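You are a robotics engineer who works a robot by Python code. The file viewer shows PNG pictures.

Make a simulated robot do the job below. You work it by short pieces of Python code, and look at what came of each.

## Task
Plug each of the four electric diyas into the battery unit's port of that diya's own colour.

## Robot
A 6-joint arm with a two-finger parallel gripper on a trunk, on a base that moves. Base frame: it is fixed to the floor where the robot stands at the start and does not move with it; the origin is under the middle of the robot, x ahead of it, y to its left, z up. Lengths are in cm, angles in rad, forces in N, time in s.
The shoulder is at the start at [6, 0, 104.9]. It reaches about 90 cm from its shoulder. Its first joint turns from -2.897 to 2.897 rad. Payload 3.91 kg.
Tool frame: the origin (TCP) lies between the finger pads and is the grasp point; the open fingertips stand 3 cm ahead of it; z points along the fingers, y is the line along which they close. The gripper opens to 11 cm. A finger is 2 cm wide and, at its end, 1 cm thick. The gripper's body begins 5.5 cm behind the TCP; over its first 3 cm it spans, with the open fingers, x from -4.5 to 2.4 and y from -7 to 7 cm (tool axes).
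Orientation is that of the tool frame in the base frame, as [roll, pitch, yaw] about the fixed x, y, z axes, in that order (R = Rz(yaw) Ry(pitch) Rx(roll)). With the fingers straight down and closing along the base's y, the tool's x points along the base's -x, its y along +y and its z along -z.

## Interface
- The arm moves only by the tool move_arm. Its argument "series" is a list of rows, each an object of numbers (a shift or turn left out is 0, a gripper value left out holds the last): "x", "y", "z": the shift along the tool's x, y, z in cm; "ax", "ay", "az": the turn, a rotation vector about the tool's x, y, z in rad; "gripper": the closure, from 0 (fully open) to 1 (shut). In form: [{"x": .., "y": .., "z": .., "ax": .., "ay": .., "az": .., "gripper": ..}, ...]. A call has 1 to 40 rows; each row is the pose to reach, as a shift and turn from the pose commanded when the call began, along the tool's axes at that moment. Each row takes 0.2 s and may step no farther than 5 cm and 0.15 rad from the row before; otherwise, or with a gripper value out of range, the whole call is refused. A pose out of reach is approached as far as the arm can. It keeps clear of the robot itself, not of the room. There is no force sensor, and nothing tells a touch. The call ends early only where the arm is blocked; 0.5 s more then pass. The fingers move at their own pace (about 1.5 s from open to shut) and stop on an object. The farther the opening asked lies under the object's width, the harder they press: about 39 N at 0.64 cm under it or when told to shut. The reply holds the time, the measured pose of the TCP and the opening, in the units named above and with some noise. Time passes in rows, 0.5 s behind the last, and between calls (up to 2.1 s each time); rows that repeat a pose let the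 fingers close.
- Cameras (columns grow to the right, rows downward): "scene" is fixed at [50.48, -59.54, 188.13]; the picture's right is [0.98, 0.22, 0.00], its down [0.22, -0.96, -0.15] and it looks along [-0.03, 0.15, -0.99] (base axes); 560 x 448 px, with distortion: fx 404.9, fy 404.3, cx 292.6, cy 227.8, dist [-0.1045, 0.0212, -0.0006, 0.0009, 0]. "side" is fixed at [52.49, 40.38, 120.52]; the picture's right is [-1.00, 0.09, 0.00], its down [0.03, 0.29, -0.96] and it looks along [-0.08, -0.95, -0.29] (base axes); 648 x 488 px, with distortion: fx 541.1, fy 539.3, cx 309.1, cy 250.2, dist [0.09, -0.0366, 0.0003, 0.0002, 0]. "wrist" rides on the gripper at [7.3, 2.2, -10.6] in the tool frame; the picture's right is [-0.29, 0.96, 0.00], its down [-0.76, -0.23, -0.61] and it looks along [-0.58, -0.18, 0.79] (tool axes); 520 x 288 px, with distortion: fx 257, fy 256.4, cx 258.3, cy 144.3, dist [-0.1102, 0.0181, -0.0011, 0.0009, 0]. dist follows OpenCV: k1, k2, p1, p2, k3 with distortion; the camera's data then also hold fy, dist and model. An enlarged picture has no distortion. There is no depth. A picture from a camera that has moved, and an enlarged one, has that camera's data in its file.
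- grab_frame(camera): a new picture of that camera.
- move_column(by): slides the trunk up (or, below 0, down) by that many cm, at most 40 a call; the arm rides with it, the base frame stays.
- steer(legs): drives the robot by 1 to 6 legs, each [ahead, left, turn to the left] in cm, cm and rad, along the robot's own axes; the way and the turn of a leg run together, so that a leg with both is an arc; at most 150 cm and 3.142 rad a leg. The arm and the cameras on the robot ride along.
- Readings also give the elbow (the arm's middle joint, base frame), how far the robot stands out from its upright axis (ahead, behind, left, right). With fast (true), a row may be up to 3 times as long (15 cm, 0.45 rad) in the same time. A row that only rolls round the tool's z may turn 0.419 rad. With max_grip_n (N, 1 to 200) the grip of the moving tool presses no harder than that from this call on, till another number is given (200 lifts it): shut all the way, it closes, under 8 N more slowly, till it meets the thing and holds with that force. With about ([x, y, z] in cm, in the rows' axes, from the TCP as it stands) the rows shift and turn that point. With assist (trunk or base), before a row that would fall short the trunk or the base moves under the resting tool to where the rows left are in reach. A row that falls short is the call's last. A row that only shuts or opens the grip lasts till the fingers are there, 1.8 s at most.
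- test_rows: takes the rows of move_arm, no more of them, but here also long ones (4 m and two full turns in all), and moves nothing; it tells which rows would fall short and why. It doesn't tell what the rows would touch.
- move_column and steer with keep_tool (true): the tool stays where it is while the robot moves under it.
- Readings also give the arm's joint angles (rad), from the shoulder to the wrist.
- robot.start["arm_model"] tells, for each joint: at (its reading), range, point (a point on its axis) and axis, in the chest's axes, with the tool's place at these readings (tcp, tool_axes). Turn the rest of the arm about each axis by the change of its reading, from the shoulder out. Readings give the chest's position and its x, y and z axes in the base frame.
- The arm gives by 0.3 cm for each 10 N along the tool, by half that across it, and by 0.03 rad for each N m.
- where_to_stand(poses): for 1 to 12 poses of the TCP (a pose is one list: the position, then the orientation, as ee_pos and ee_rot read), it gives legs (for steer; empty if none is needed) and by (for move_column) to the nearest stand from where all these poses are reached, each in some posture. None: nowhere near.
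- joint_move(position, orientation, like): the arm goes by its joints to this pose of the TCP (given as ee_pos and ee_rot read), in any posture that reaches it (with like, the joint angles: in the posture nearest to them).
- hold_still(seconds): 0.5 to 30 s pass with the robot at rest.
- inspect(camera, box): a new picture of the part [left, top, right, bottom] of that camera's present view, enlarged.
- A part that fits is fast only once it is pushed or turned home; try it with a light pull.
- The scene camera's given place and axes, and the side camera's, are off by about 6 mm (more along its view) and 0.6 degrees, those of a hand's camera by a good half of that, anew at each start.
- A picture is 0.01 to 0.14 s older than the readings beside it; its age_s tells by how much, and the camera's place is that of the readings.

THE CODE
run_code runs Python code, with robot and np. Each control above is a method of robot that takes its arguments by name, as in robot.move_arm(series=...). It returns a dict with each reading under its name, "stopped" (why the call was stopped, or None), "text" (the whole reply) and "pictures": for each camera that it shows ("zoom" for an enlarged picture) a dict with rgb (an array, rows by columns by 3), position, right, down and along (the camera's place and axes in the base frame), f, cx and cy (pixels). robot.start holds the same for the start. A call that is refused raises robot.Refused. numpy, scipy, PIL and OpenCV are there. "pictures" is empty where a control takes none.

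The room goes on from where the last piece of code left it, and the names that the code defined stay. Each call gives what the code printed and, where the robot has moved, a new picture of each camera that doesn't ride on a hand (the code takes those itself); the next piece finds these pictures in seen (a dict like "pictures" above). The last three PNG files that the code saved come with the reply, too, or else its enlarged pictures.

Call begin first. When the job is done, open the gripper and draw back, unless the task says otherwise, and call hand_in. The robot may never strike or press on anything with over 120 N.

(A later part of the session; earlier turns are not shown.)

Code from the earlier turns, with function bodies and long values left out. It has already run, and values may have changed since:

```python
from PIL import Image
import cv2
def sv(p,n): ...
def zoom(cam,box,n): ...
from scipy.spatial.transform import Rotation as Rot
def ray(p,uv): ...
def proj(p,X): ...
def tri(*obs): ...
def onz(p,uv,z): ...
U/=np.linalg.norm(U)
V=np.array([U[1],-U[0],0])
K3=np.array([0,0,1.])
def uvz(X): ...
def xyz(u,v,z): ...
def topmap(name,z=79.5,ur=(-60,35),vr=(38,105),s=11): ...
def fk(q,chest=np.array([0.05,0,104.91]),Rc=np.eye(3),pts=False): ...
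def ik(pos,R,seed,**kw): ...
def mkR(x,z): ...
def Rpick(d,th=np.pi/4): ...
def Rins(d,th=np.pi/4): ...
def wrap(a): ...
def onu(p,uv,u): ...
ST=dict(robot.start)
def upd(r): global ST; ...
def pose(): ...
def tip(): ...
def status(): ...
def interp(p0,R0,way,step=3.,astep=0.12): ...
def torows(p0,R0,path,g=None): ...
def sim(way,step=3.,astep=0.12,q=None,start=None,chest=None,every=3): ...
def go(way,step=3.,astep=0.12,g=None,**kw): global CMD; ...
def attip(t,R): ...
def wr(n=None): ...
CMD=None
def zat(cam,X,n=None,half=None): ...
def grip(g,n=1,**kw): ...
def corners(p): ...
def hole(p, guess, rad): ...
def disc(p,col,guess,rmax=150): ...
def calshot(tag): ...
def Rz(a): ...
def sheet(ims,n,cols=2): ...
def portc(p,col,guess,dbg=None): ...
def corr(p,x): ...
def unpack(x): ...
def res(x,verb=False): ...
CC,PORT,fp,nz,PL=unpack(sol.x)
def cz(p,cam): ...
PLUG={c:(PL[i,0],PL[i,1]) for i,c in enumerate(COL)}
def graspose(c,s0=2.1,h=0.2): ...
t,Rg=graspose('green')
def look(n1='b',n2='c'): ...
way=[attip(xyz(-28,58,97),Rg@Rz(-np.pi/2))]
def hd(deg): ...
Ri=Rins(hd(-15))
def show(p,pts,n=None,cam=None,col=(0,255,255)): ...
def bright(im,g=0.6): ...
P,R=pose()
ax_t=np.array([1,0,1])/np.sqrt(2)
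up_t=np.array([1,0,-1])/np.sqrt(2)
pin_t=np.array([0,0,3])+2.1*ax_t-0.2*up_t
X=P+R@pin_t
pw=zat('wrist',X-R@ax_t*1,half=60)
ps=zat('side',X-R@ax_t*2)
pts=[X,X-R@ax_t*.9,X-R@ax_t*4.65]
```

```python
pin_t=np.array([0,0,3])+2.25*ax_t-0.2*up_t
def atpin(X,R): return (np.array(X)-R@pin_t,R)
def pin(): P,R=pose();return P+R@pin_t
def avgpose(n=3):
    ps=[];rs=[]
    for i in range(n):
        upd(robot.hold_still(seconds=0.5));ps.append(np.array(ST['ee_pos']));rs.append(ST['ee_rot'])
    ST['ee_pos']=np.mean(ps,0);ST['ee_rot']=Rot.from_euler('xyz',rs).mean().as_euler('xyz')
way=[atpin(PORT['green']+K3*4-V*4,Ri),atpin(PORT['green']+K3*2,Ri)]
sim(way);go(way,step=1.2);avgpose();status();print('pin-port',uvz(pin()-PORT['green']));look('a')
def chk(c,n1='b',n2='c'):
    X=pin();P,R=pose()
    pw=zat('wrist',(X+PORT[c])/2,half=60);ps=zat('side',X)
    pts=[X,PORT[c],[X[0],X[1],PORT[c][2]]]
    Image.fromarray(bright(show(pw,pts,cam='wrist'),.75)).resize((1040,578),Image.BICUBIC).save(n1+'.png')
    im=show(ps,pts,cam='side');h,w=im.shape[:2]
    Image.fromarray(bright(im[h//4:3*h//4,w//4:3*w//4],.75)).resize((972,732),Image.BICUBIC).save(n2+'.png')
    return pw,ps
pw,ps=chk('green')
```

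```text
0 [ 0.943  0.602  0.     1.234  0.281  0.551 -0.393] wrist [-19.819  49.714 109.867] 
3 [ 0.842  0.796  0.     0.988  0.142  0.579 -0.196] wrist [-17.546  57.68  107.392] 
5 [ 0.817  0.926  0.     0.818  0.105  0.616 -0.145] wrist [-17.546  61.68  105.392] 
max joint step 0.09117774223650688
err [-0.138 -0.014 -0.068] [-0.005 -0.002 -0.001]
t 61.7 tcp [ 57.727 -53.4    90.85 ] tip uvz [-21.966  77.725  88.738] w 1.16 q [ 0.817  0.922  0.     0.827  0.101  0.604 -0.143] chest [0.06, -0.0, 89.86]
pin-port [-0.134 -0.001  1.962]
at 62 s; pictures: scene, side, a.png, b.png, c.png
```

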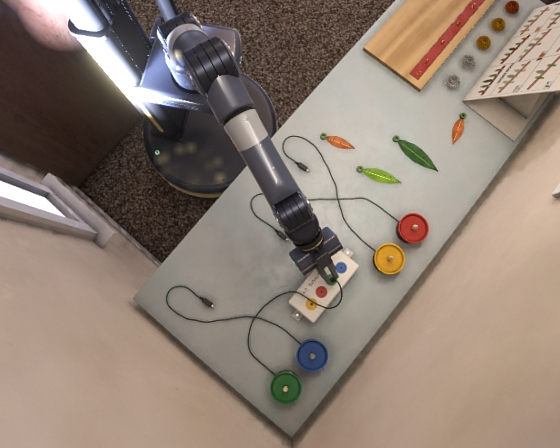

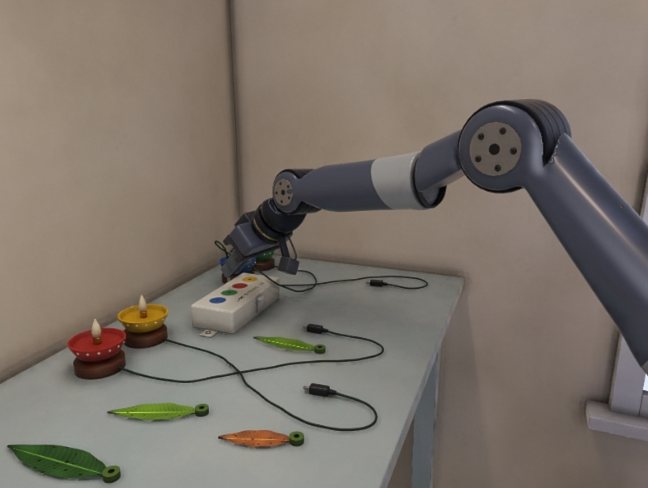

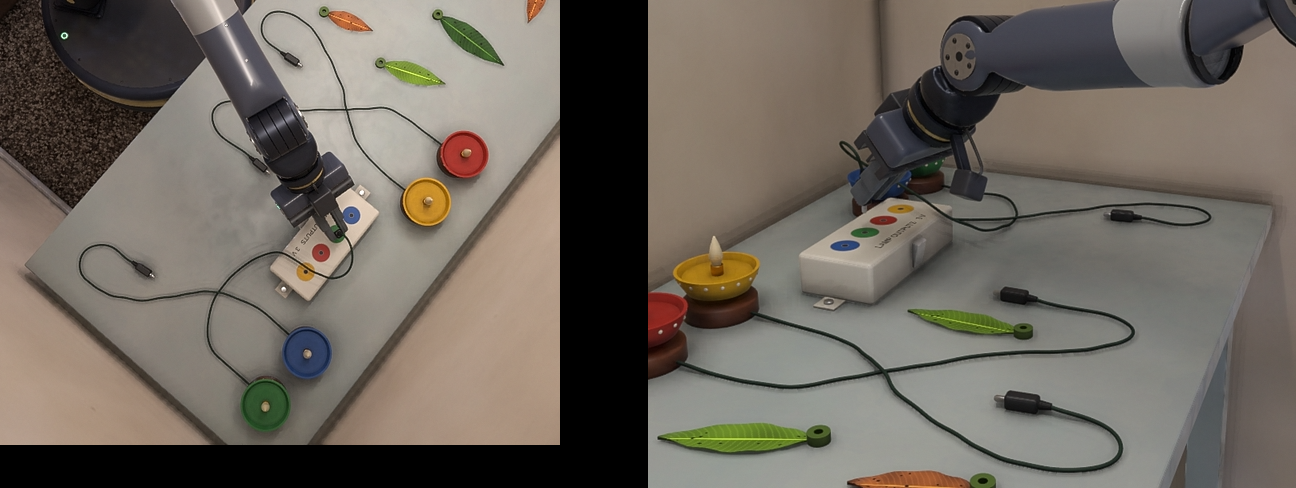

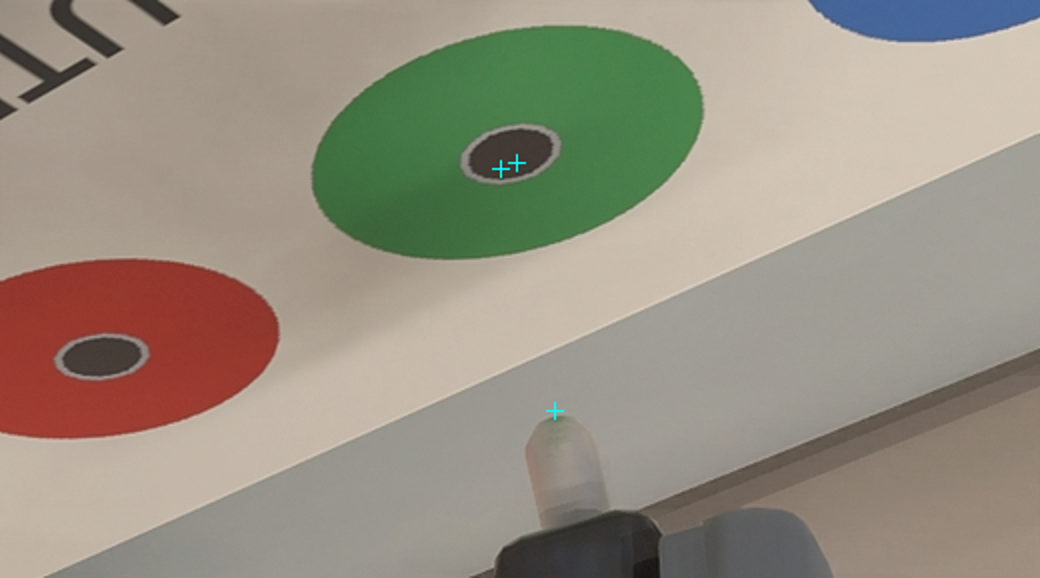

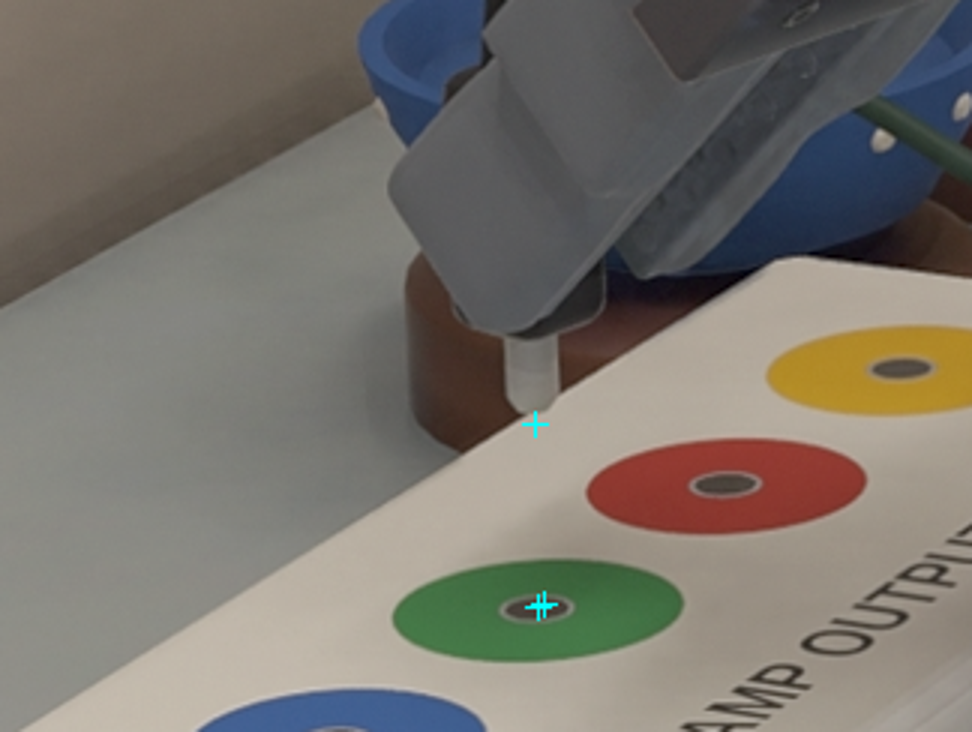

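```python
Ri=Rins(hd(-45))
way=[atpin(PORT['green']+K3*2,Rins(hd(-30))),atpin(PORT['green']+K3*2,Ri),atpin(PORT['green']+K3*.6,Ri)]
sim(way);go(way,step=.7,astep=.07);avgpose();status();print('pin-port',uvz(pin()-PORT['green']))
def look2(n):
    a=robot.inspect(camera='scene',box=[235,225,395,385])['pictures']['zoom'];b=robot.inspect(camera='side',box=[160,200,350,350])['pictures']['zoom']
    sheet([a,b],n)
look2('a');pw,ps=chk('green')
```

```text
0 [ 0.794  0.923  0.     0.825 -0.034  0.605  0.045] wrist [-16.19   62.092 105.314] 
3 [ 0.722  0.95   0.     0.772 -0.393  0.705  0.566] wrist [-12.267  64.159 105.394] 
6 [ 0.679  1.006  0.     0.711 -0.561  0.81   0.841] wrist [-10.011  66.028 103.996] 
max joint step 0.1892107804278563
err [-0.082  0.084  0.022] [-0.004 -0.002  0.004]
t 65.8 tcp [ 58.81  -52.74   89.487] tip uvz [-21.831  77.845  87.375] w 1.16 q [ 0.677  1.004  0.     0.717 -0.567  0.805  0.845] chest [0.07, 0.01, 89.86]
pin-port [-0.086  0.068  0.599]
at 66 s; pictures: scene, side, a.png, b.png, c.png
```

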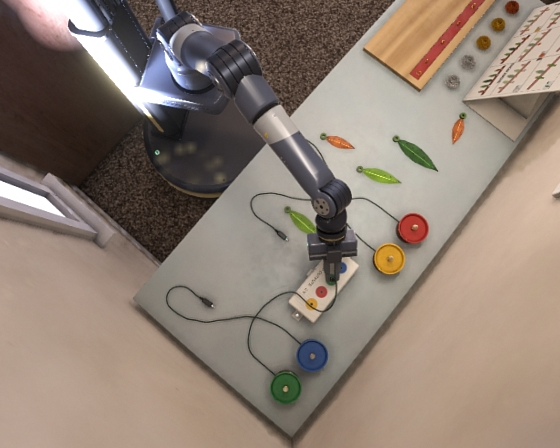

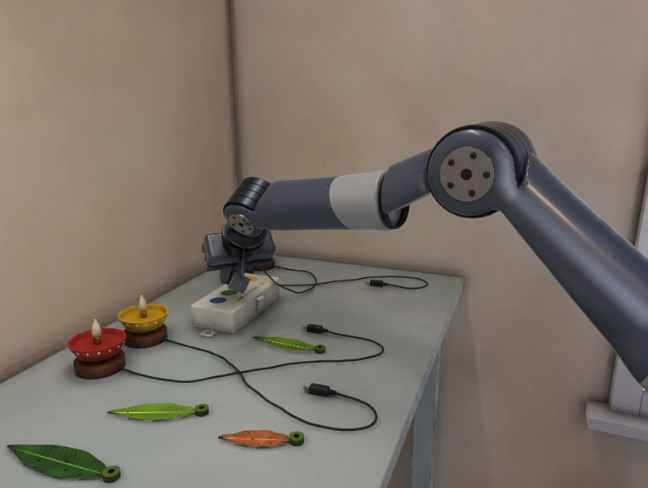

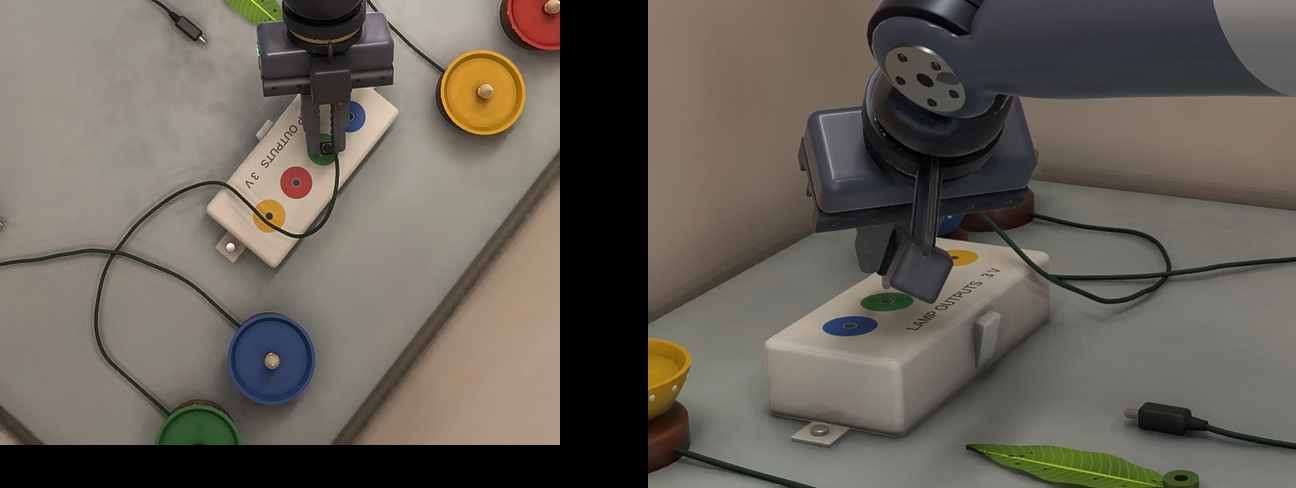

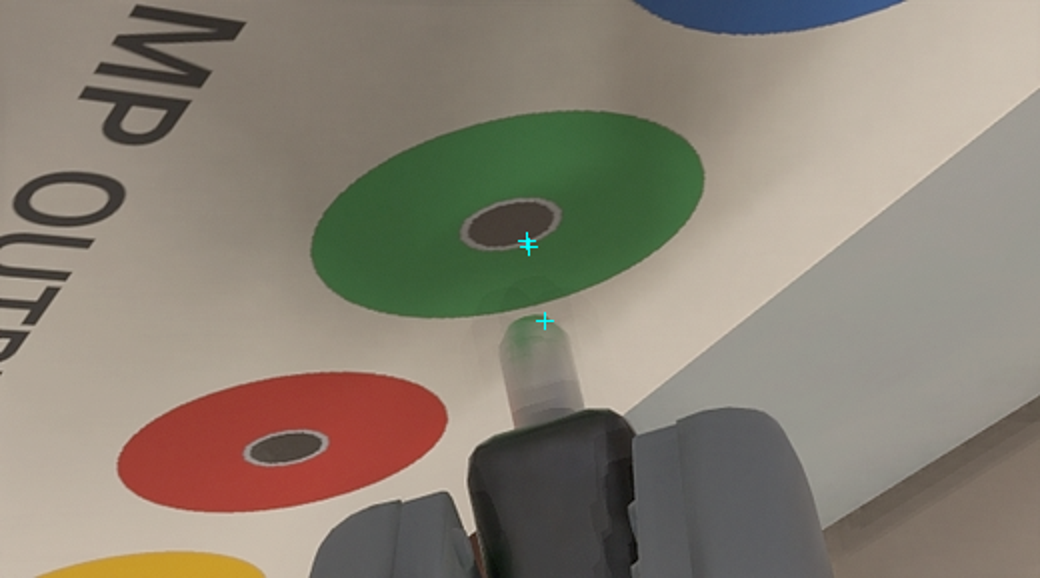

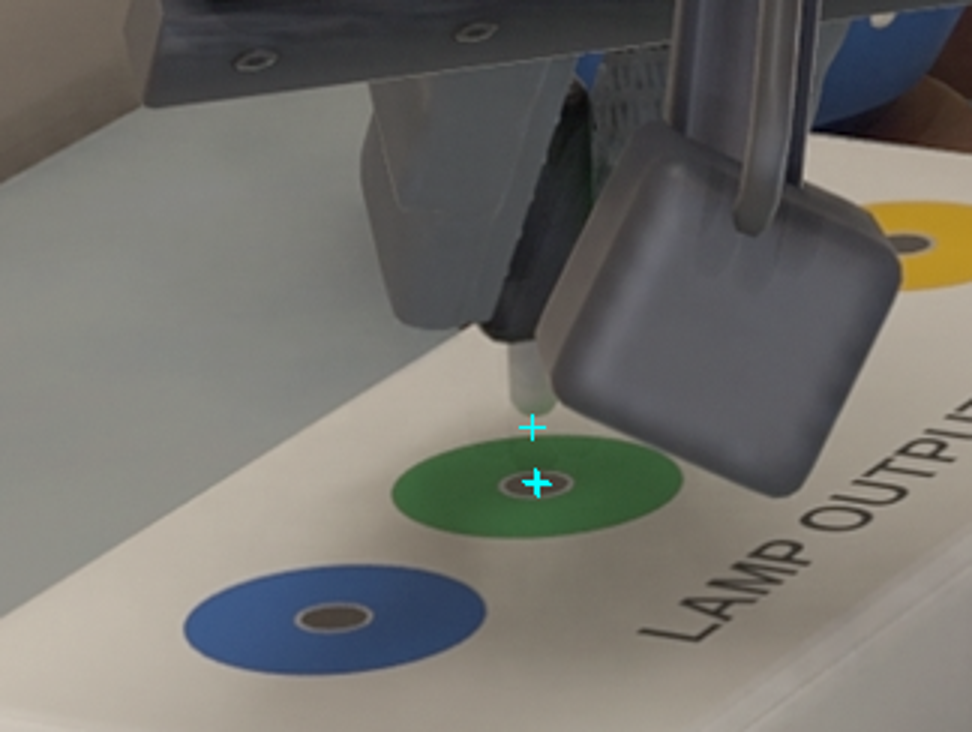

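```python
def nudge(d,step=.3):
    p,R=CMD;path=interp(p,R,[(p+np.array(d),R)],step)
    r=upd(robot.move_arm(series=torows(p,R,path)))
    globals()['CMD']=path[-1] if not r.get('stopped') else None
    return r
def rep(c):
    avgpose(2);P,R=pose();print('cmd',uvz(CMD[0]+CMD[1]@pin_t-PORT[c]),'pin-port',uvz(pin()-PORT[c]),'rot',uvz(Rot.from_matrix(R@CMD[1].T).as_rotvec()),'w',ST['width'])
e=PORT['green']-pin();e[2]=0;nudge(e);rep('green')
for dz in(.5,.4,.4):
    nudge(-K3*dz,.2);rep('green')
pw,ps=chk('green')
```

```text
cmd [ 0.086 -0.068  0.6  ] pin-port [ 0.012 -0.049  0.657] rot [-0.004 -0.002  0.002] w 1.16
cmd [ 0.086 -0.068  0.1  ] pin-port [ 0.16  -0.     0.007] rot [-0.004 -0.002  0.002] w 1.16
cmd [ 0.086 -0.068 -0.3  ] pin-port [ 0.073  0.004 -0.36 ] rot [-0.002 -0.006  0.001] w 1.16
cmd [ 0.086 -0.068 -0.7  ] pin-port [ 0.003  0.009 -0.396] rot [-0.006 -0.008  0.003] w 1.16
at 73 s; pictures: scene, side, b.png, c.png
```

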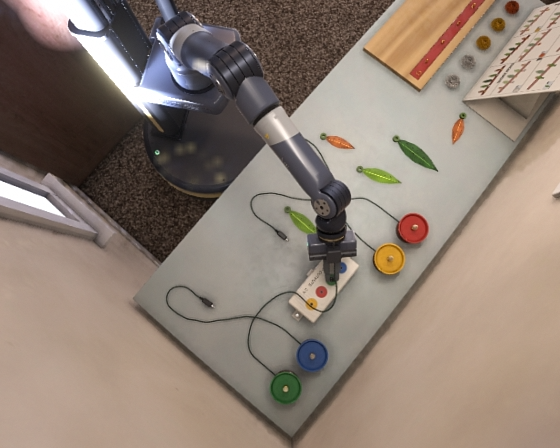

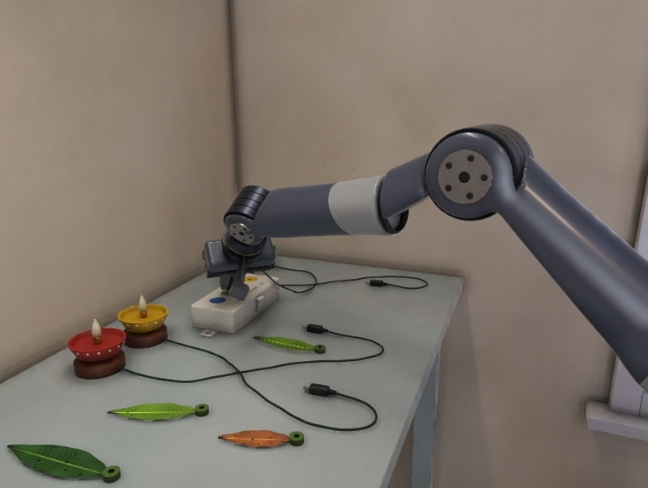

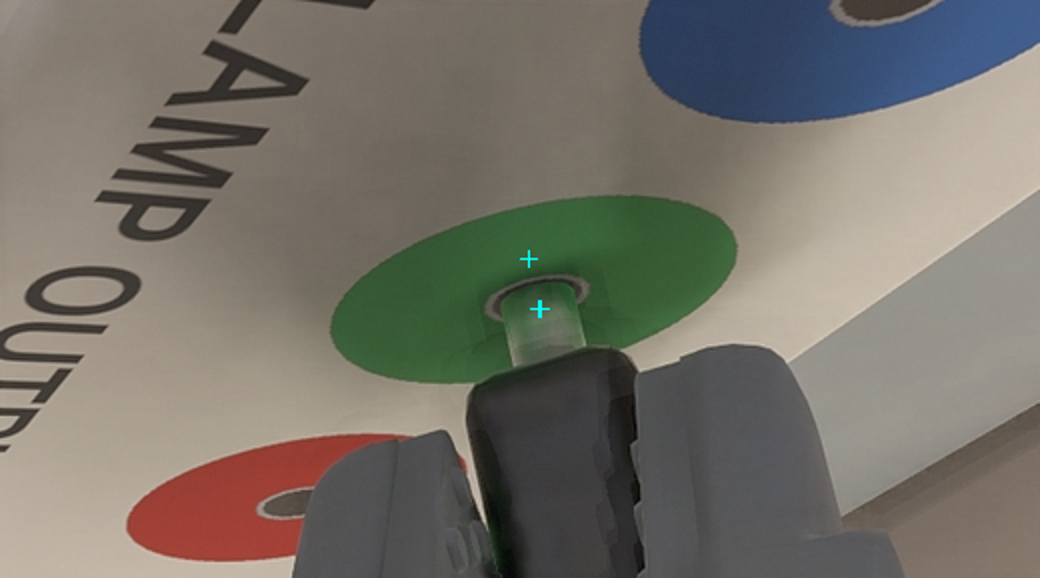

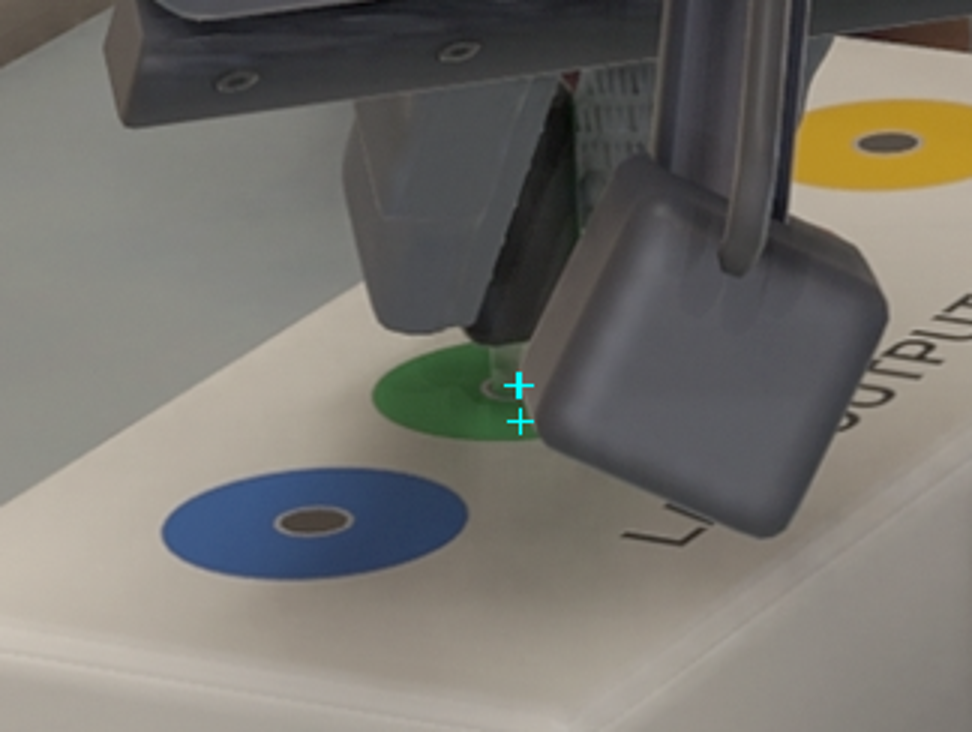

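```python
for dz in(.25,.25,.25):
    nudge(-K3*dz,.15);rep('green')
    lag=(pin()-(CMD[0]+CMD[1]@pin_t))[2]
    if lag>.75:break
pw,ps=chk('green')
```

```text
cmd [ 0.086 -0.068 -0.95 ] pin-port [ 0.041  0.039 -0.616] rot [-0.008 -0.011 -0.001] w 1.16
cmd [ 0.086 -0.068 -1.2  ] pin-port [ 0.052  0.039 -0.654] rot [-0.01  -0.011  0.001] w 1.16
cmd [ 0.086 -0.068 -1.45 ] pin-port [-0.02   0.126 -0.744] rot [-0.015 -0.011  0.   ] w 1.16
at 78 s; pictures: scene, side, b.png, c.png
```

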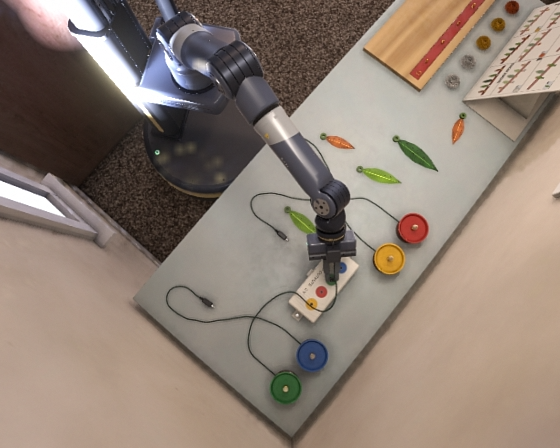

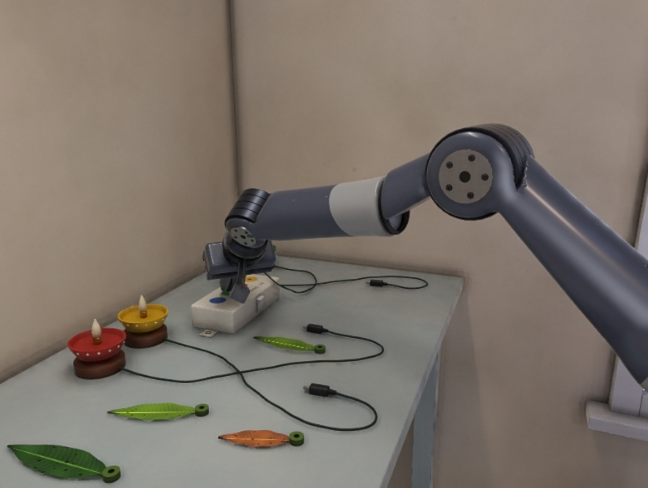

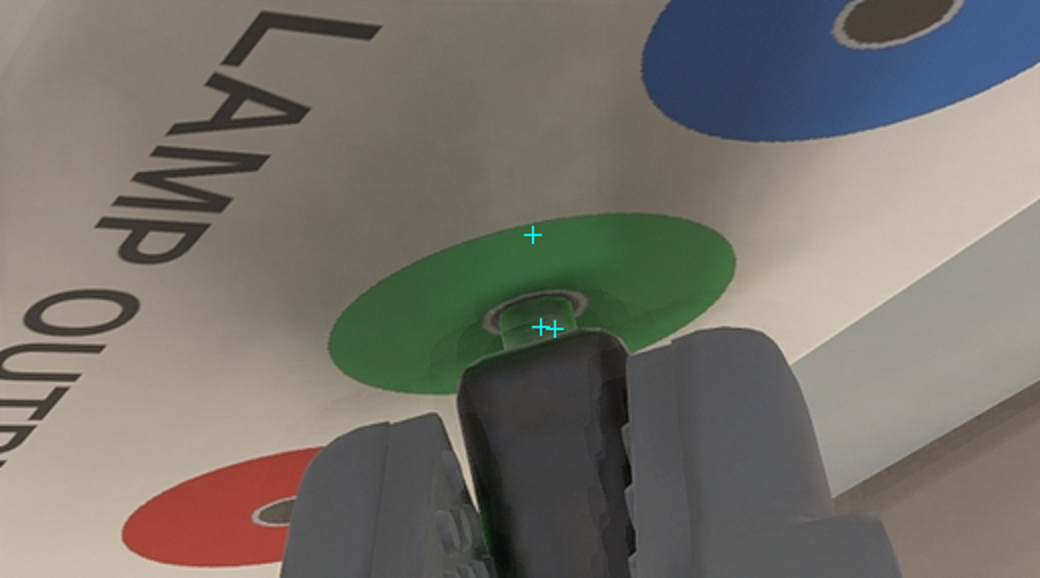

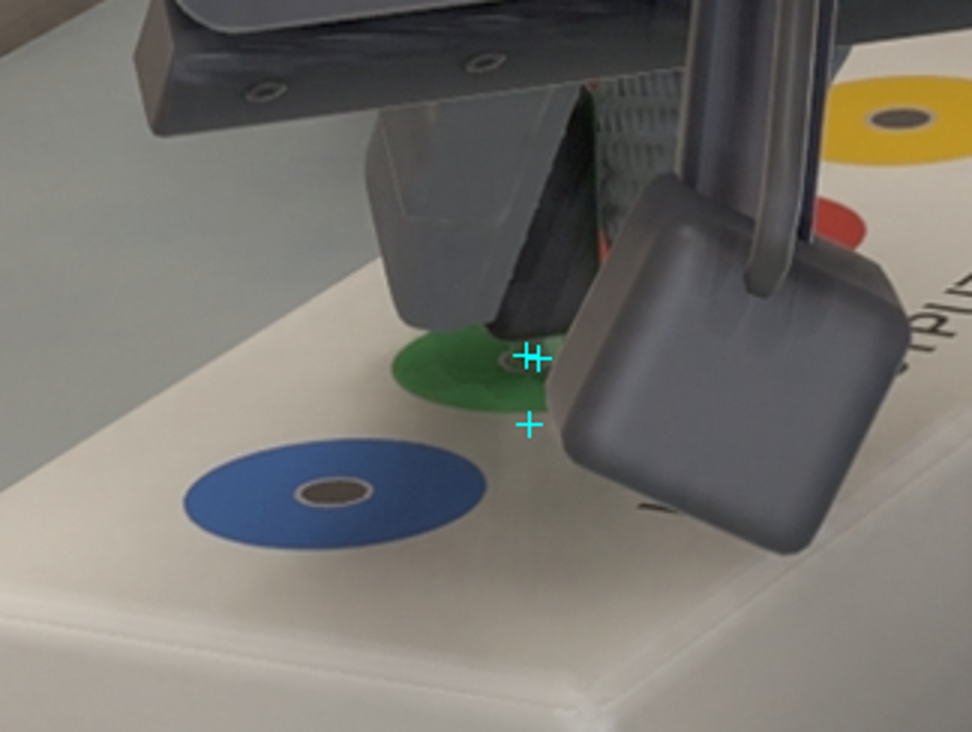

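```python
for i in range(2):
    nudge(hd(-45)*.15,.15);rep('green')
pw,ps=chk('green')
```

```text
cmd [-0.02   0.038 -1.45 ] pin-port [-0.03   0.134 -0.749] rot [-0.013 -0.011  0.001] w 1.16
cmd [-0.126  0.144 -1.45 ] pin-port [-0.01   0.137 -0.751] rot [-0.01  -0.006  0.005] w 1.16
at 81 s; pictures: scene, side, b.png, c.png
```

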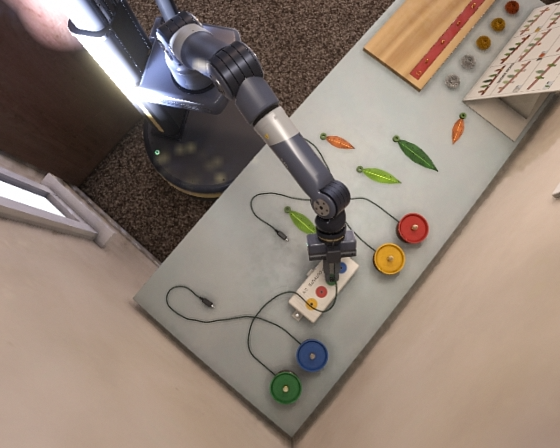

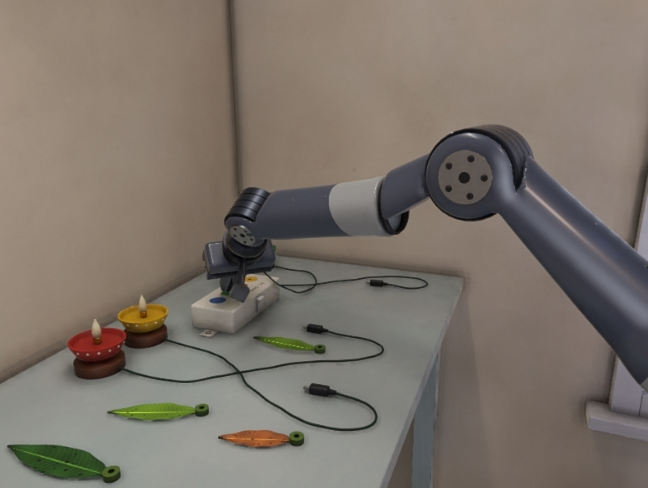

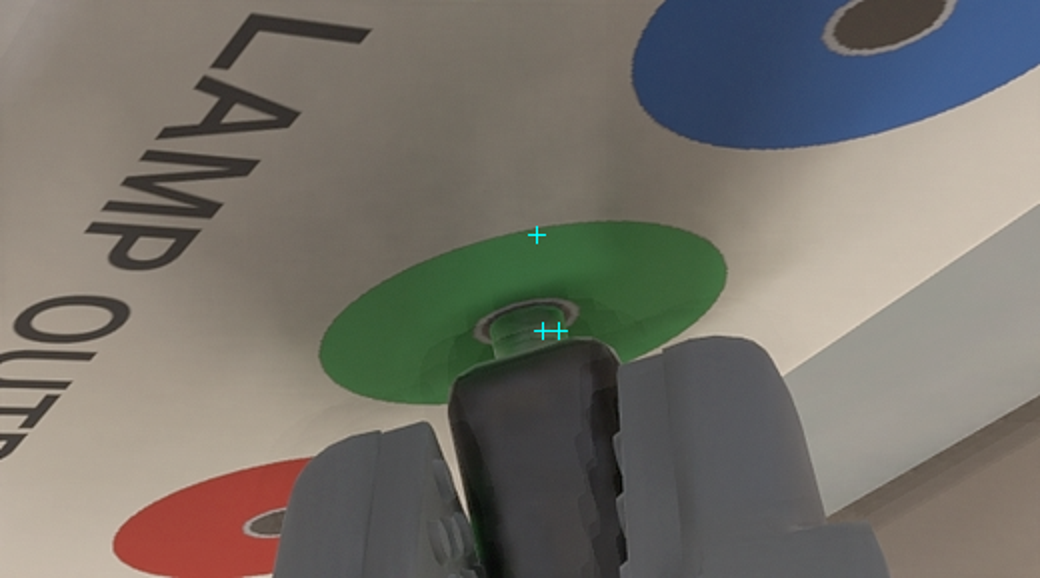

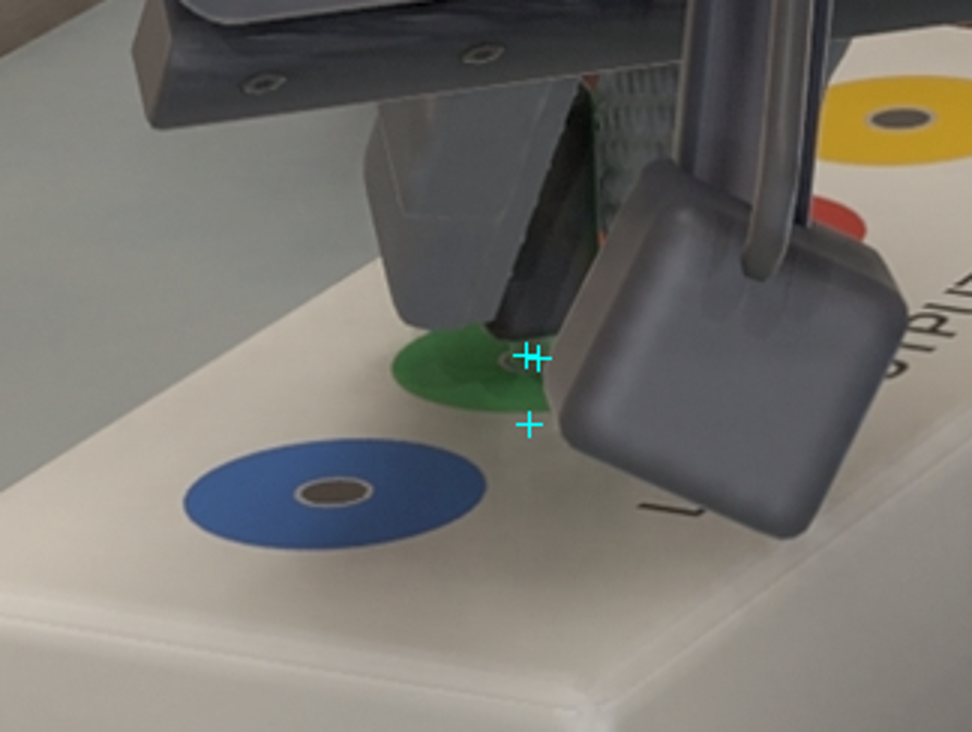

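```python
a=zoom('scene',[255,330,345,410],'a')
b=zat('side',PORT['green'],half=27);b2=zat('wrist',PORT['green'],half=43)
Image.fromarray(bright(b['rgb'],.7)).save('b.png');Image.fromarray(bright(b2['rgb'],.7)).resize((1040,578),Image.BICUBIC).save('c.png')
```

```text
at 81 s; pictures: a.png, b.png, c.png
```

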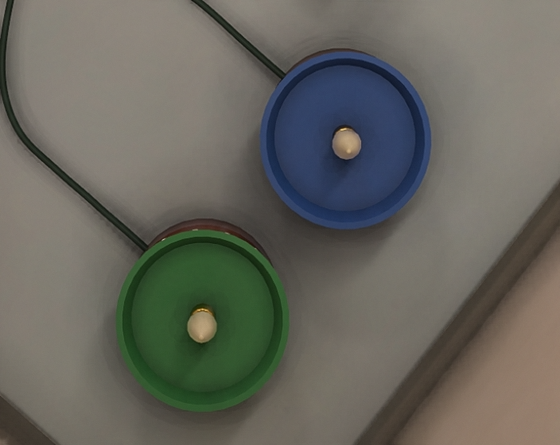

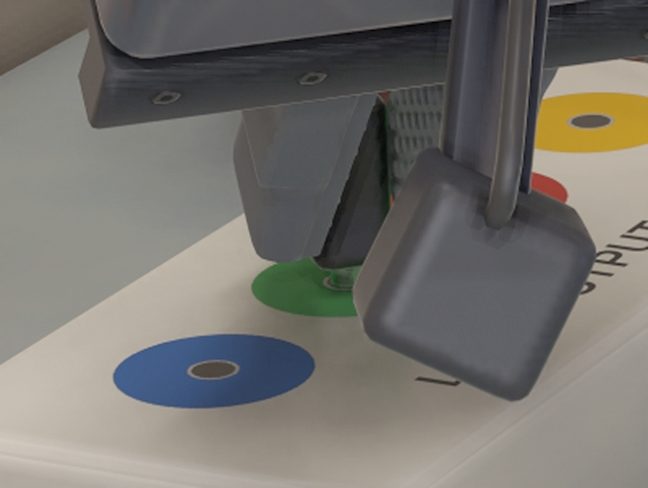

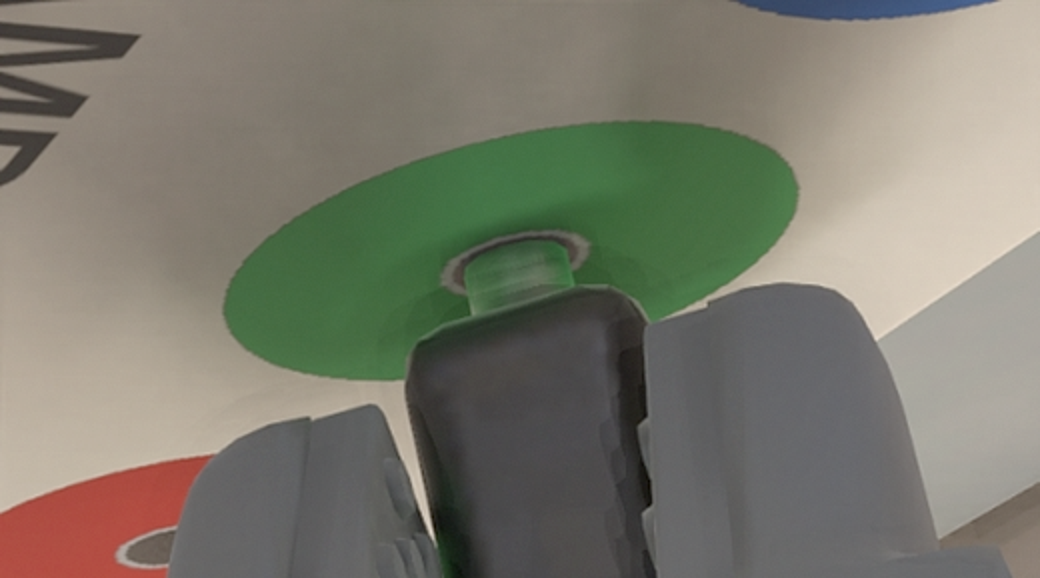

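```python
for dz in(.2,.2,.2,.2):
    nudge(-K3*dz,.2);rep('green')
    lag=(pin()-(CMD[0]+CMD[1]@pin_t))[2]
    if lag>1.05:break
def gapview(c,n='c'):
    b2=zat('wrist',PORT[c],half=43);Image.fromarray(bright(b2['rgb'],.7)).resize((1040,578),Image.BICUBIC).save(n+'.png')
gapview('green');a=zoom('scene',[255,330,345,410],'a')
```

```text
cmd [-0.126  0.144 -1.65 ] pin-port [-0.041  0.1   -0.918] rot [-0.005 -0.004  0.001] w 1.16
cmd [-0.126  0.144 -1.85 ] pin-port [ 0.016  0.217 -1.166] rot [-0.009 -0.005  0.004] w 1.16
cmd [-0.126  0.144 -2.05 ] pin-port [ 0.01   0.213 -1.166] rot [-0.013 -0.006  0.004] w 1.16
cmd [-0.126  0.144 -2.25 ] pin-port [-0.002  0.218 -1.162] rot [-0.013 -0.009  0.002] w 1.16
at 87 s; pictures: scene, side, c.png, a.png
```

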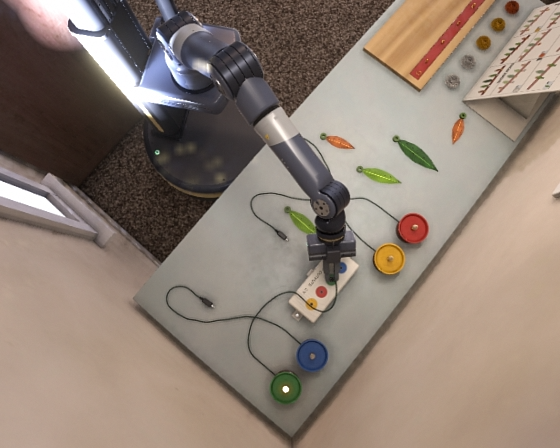

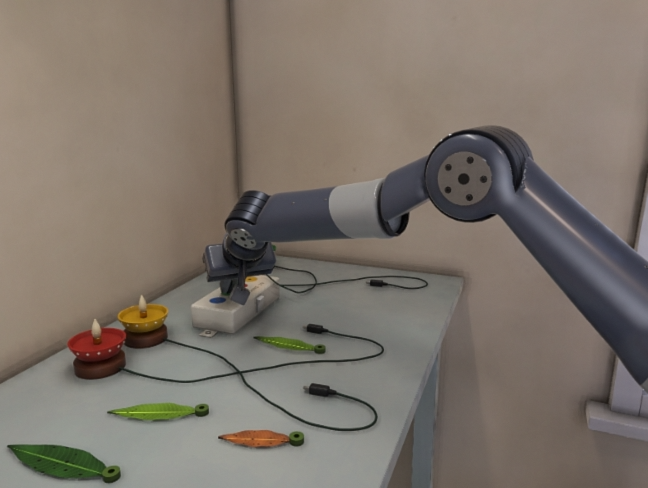

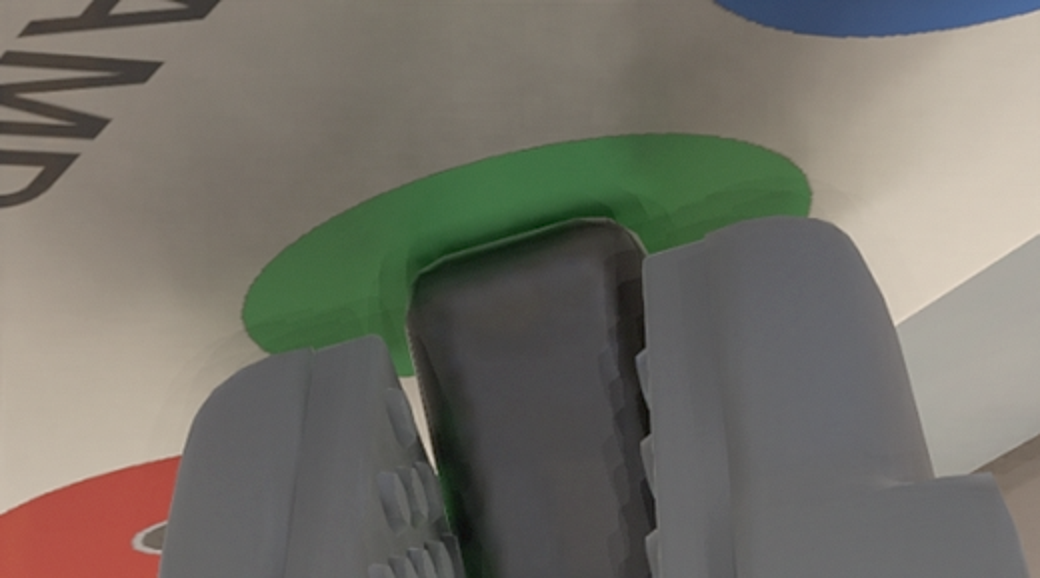

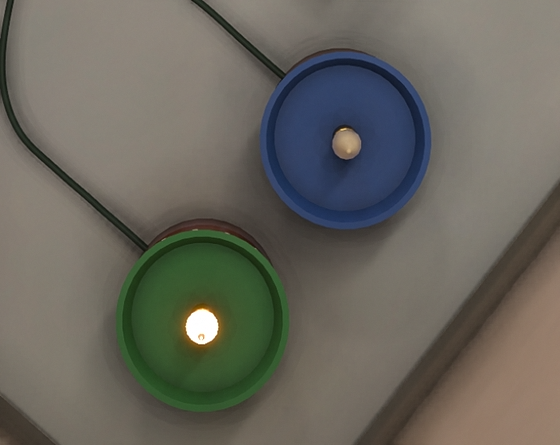

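```python
def release(c,back=7):
    d=pin()-(CMD[0]+CMD[1]@pin_t);nudge(K3*(d[2]-.1),.3);rep(c)
    d=pin()-(CMD[0]+CMD[1]@pin_t);d[2]=0;nudge(d*.7);rep(c)
    grip(.78);grip(.78,2)
    p,R=CMD;go([(p-R[:,2]*back,R)],step=1.2);status()
release('green');look2('a');gapview('green')
```

```text
cmd [-0.126  0.144 -1.262] pin-port [ 0.006  0.202 -1.165] rot [-0.001 -0.001  0.002] w 1.16
cmd [-0.034  0.185 -1.262] pin-port [ 0.011  0.217 -1.165] rot [-0.    -0.002  0.001] w 1.16
err [ 0.104  0.059 -0.077] [-0.002  0.003 -0.001]
t 93.2 tcp [ 57.52 -47.99  92.51] tip uvz [-18.187  74.525  90.39 ] w 2.4 q [ 0.63   0.853  0.     0.897 -0.613  0.81   0.922] chest [0.03, -0.1, 89.87]
at 93 s; pictures: scene, side, a.png, c.png
```

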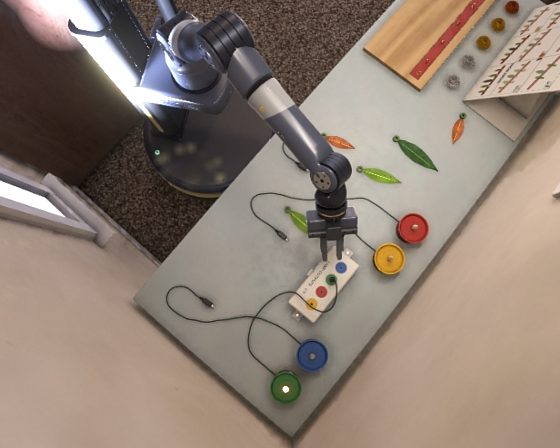

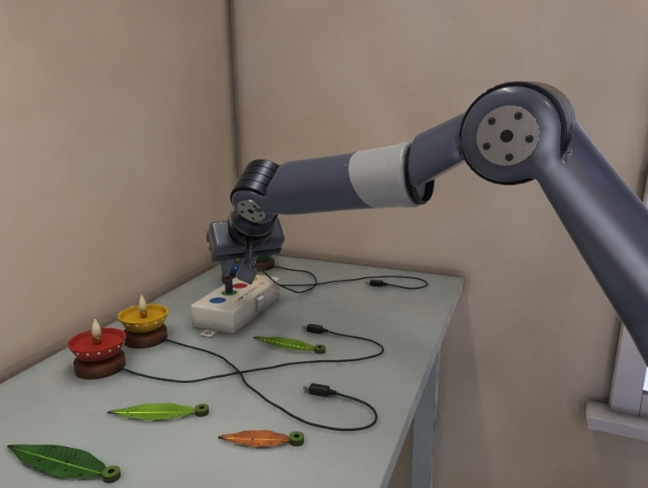

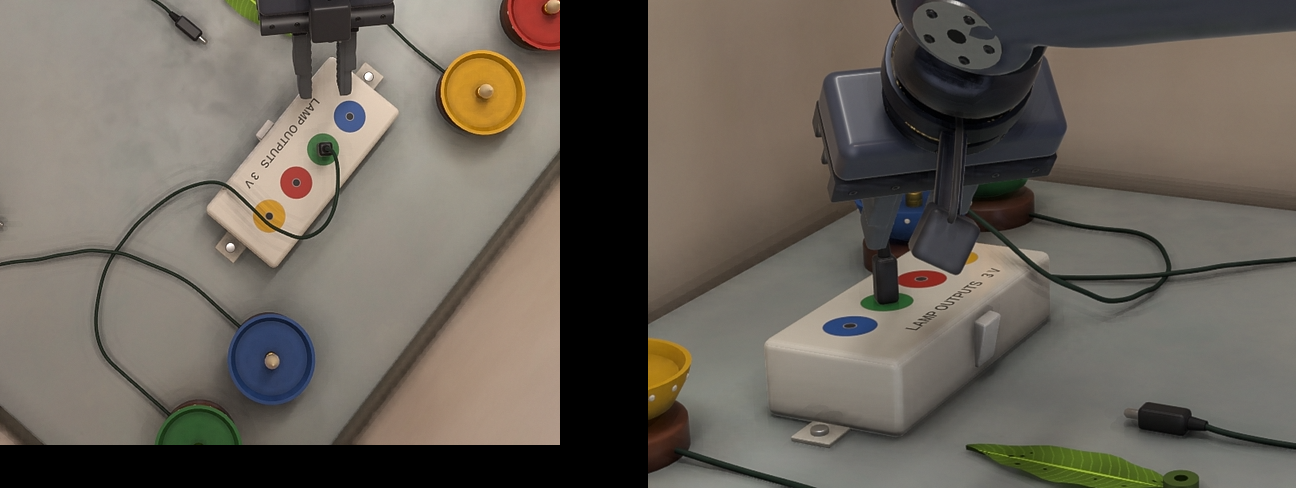

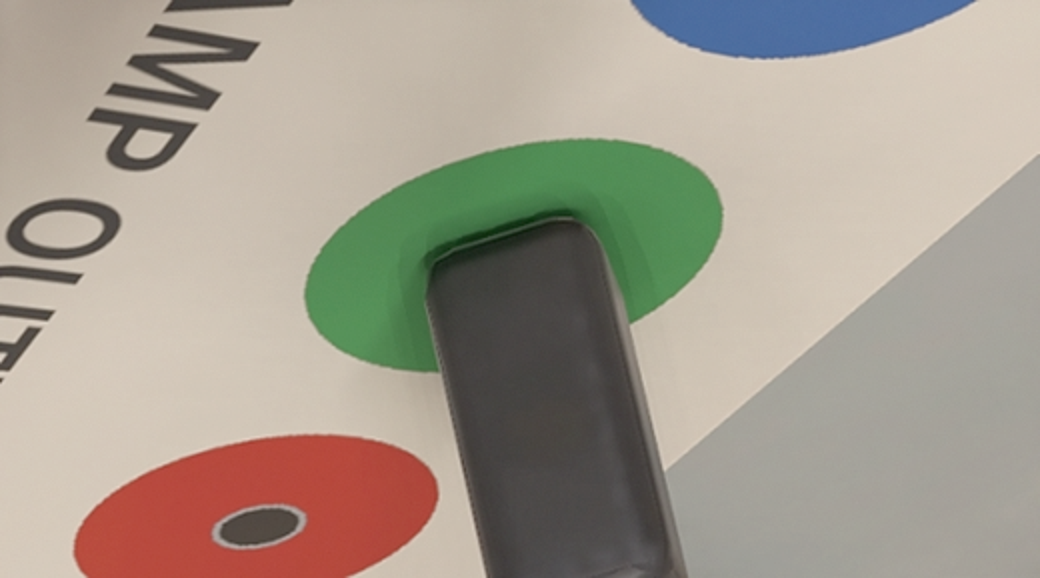

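```python
t,Rg=graspose('blue')
p,R=CMD
way=[(p-R[:,2]*7,R),attip(xyz(-22,61,100),Rins(hd(-10))),attip(xyz(-32,58,100),Rins(V)@Rz(np.pi/2)),attip(xyz(-42,57,97),Rg),attip(t+K3*10,Rg),attip(t+K3*4,Rg)]
sim(way,every=5)
go(way,step=3,astep=0.12,g=0.76);status()
def prechk(c):
    a,b=PLUG[c];p=zat('wrist',(a+b)/2,half=90);p2=zat('side',(a+b)/2+K3);p3=zat('scene',(a+b)/2)
    print(proj(cz(p,'wrist'),np.array([a,b])),proj(cz(p2,'side'),np.array([a,b])),proj(cz(p3,'scene'),np.array([a,b])))
    show(p,[a,b],'a','wrist');show(p2,[a,b],'b','side');show(p3,[a,b],'c','scene');return p,p2,p3
pp=prechk('blue')
```

```text
0 [ 0.612  0.803  0.     0.936 -0.616  0.829  0.934] wrist [ -5.278  61.608 108.677] 
5 [ 0.757  0.512  0.     1.231 -0.231  0.635  0.326] wrist [-10.774  51.327 114.324] 
10 [ 1.02   0.435  0.     1.266  0.409  0.751 -0.36 ] wrist [-21.073  44.295 116.798] 
15 [1.123 0.486 0.    1.188 0.516 0.861 0.057] wrist [-26.093  43.189 116.971] 
20 [1.22  0.545 0.    1.11  0.619 0.955 0.487] wrist [-31.045  41.709 116.708] 
25 [1.29  0.635 0.    0.998 0.653 1.047 0.997] wrist [-35.667  41.303 115.904] 
30 [1.352 0.74  0.    0.861 0.684 1.142 1.526] wrist [-40.358  40.971 114.751] 
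35 [1.416 0.885 0.    0.706 0.726 1.209 1.926] wrist [-45.765  40.485 111.568] 
39 [1.448 1.051 0.    0.703 0.782 1.112 1.779] wrist [-49.195  40.449 101.484] 
max joint step 0.2943559233809628
err [-0.151  0.108  0.176] [-0.003  0.     0.005]
t 102.3 tcp [ 27.4  -67.31  87.17] tip uvz [-47.292  57.055  85.05 ] w 2.69 q [1.447 1.054 0.    0.691 0.78  1.117 1.778] chest [0.03, -0.13, 89.86]
[[245.957  60.991]
 [282.681 225.706]] [[282.183 280.722]
 [410.658 291.826]] [[329.995 243.215]
 [244.519 186.501]]
at 102 s; pictures: scene, side, a.png, b.png, c.png
```

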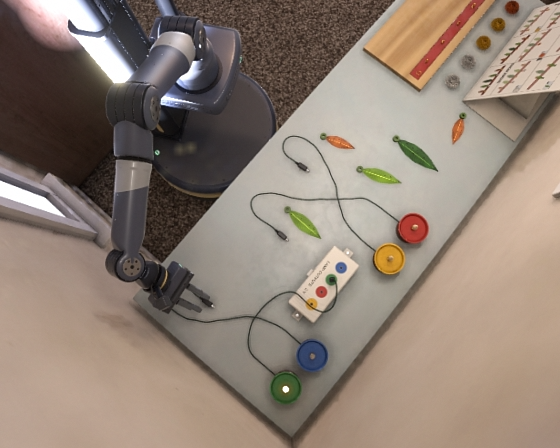

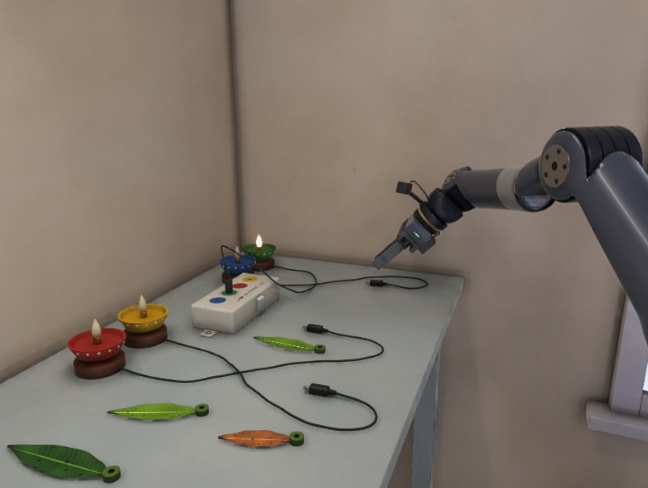

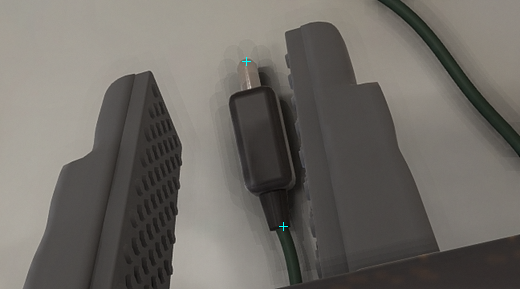

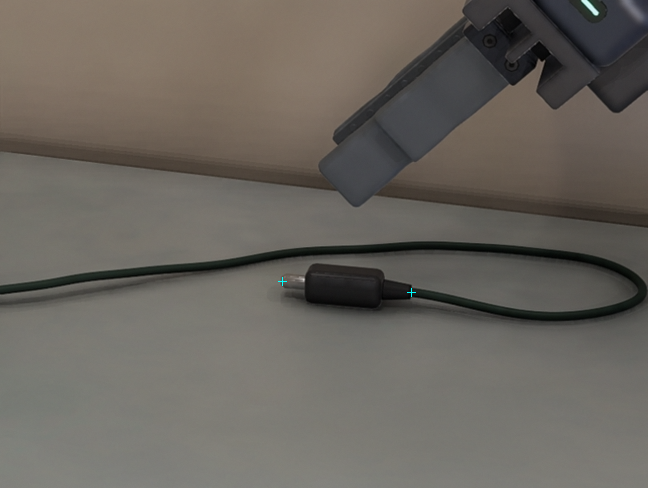

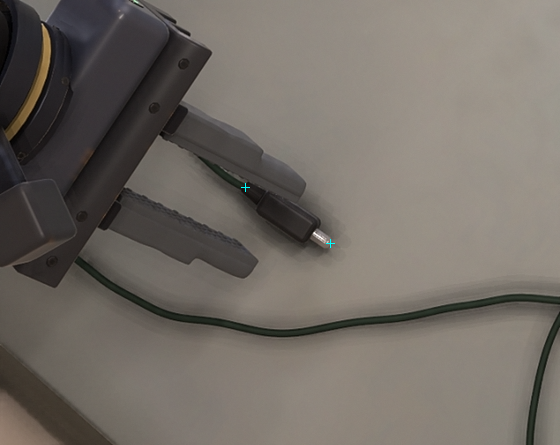

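```python
def pick(t,Rg):
    go([attip(t+K3*1,Rg)],step=1.5);go([attip(t,Rg)],step=.5);avgpose(2)
    e=t-tip();print('e',uvz(e))
    if abs(e[2])>.1 or np.linalg.norm(e)>.2: nudge(e*.8)
    grip(1.0);grip(1.0,2);status()
    go([attip(t+K3*2,Rg)],step=.7)
pick(t,Rg)
go([attip(xyz(-46,57,90),Rg)],step=1.5);status()
pb=zat('wrist',tip(),'a',half=90);p2=zat('scene',xyz(-44,66,81),'b');look('c')
```

```text
err [-0.099 -0.031  0.016] [-0.003  0.     0.005]
err [ 0.071 -0.072  0.086] [-0.003  0.     0.005]
e [-0.074  0.065 -0.112]
t 106.8 tcp [ 27.49 -67.34  83.03] tip uvz [-47.278  57.149  80.91 ] w 1.18 q [1.447 1.1   0.    0.731 0.812 1.058 1.71 ] chest [0.03, -0.13, 89.86]
err [-0.018 -0.027 -0.054] [-0.001 -0.     0.005]
err [-0.005  0.081  0.079] [-0.001 -0.     0.005]
t 109.2 tcp [ 28.01 -66.17  92.2 ] tip uvz [-45.996  57.081  90.08 ] w 1.18 q [1.435 0.979 0.    0.679 0.749 1.175 1.859] chest [0.03, -0.13, 89.86]
at 109 s; pictures: scene, side, a.png, b.png, c.png
```

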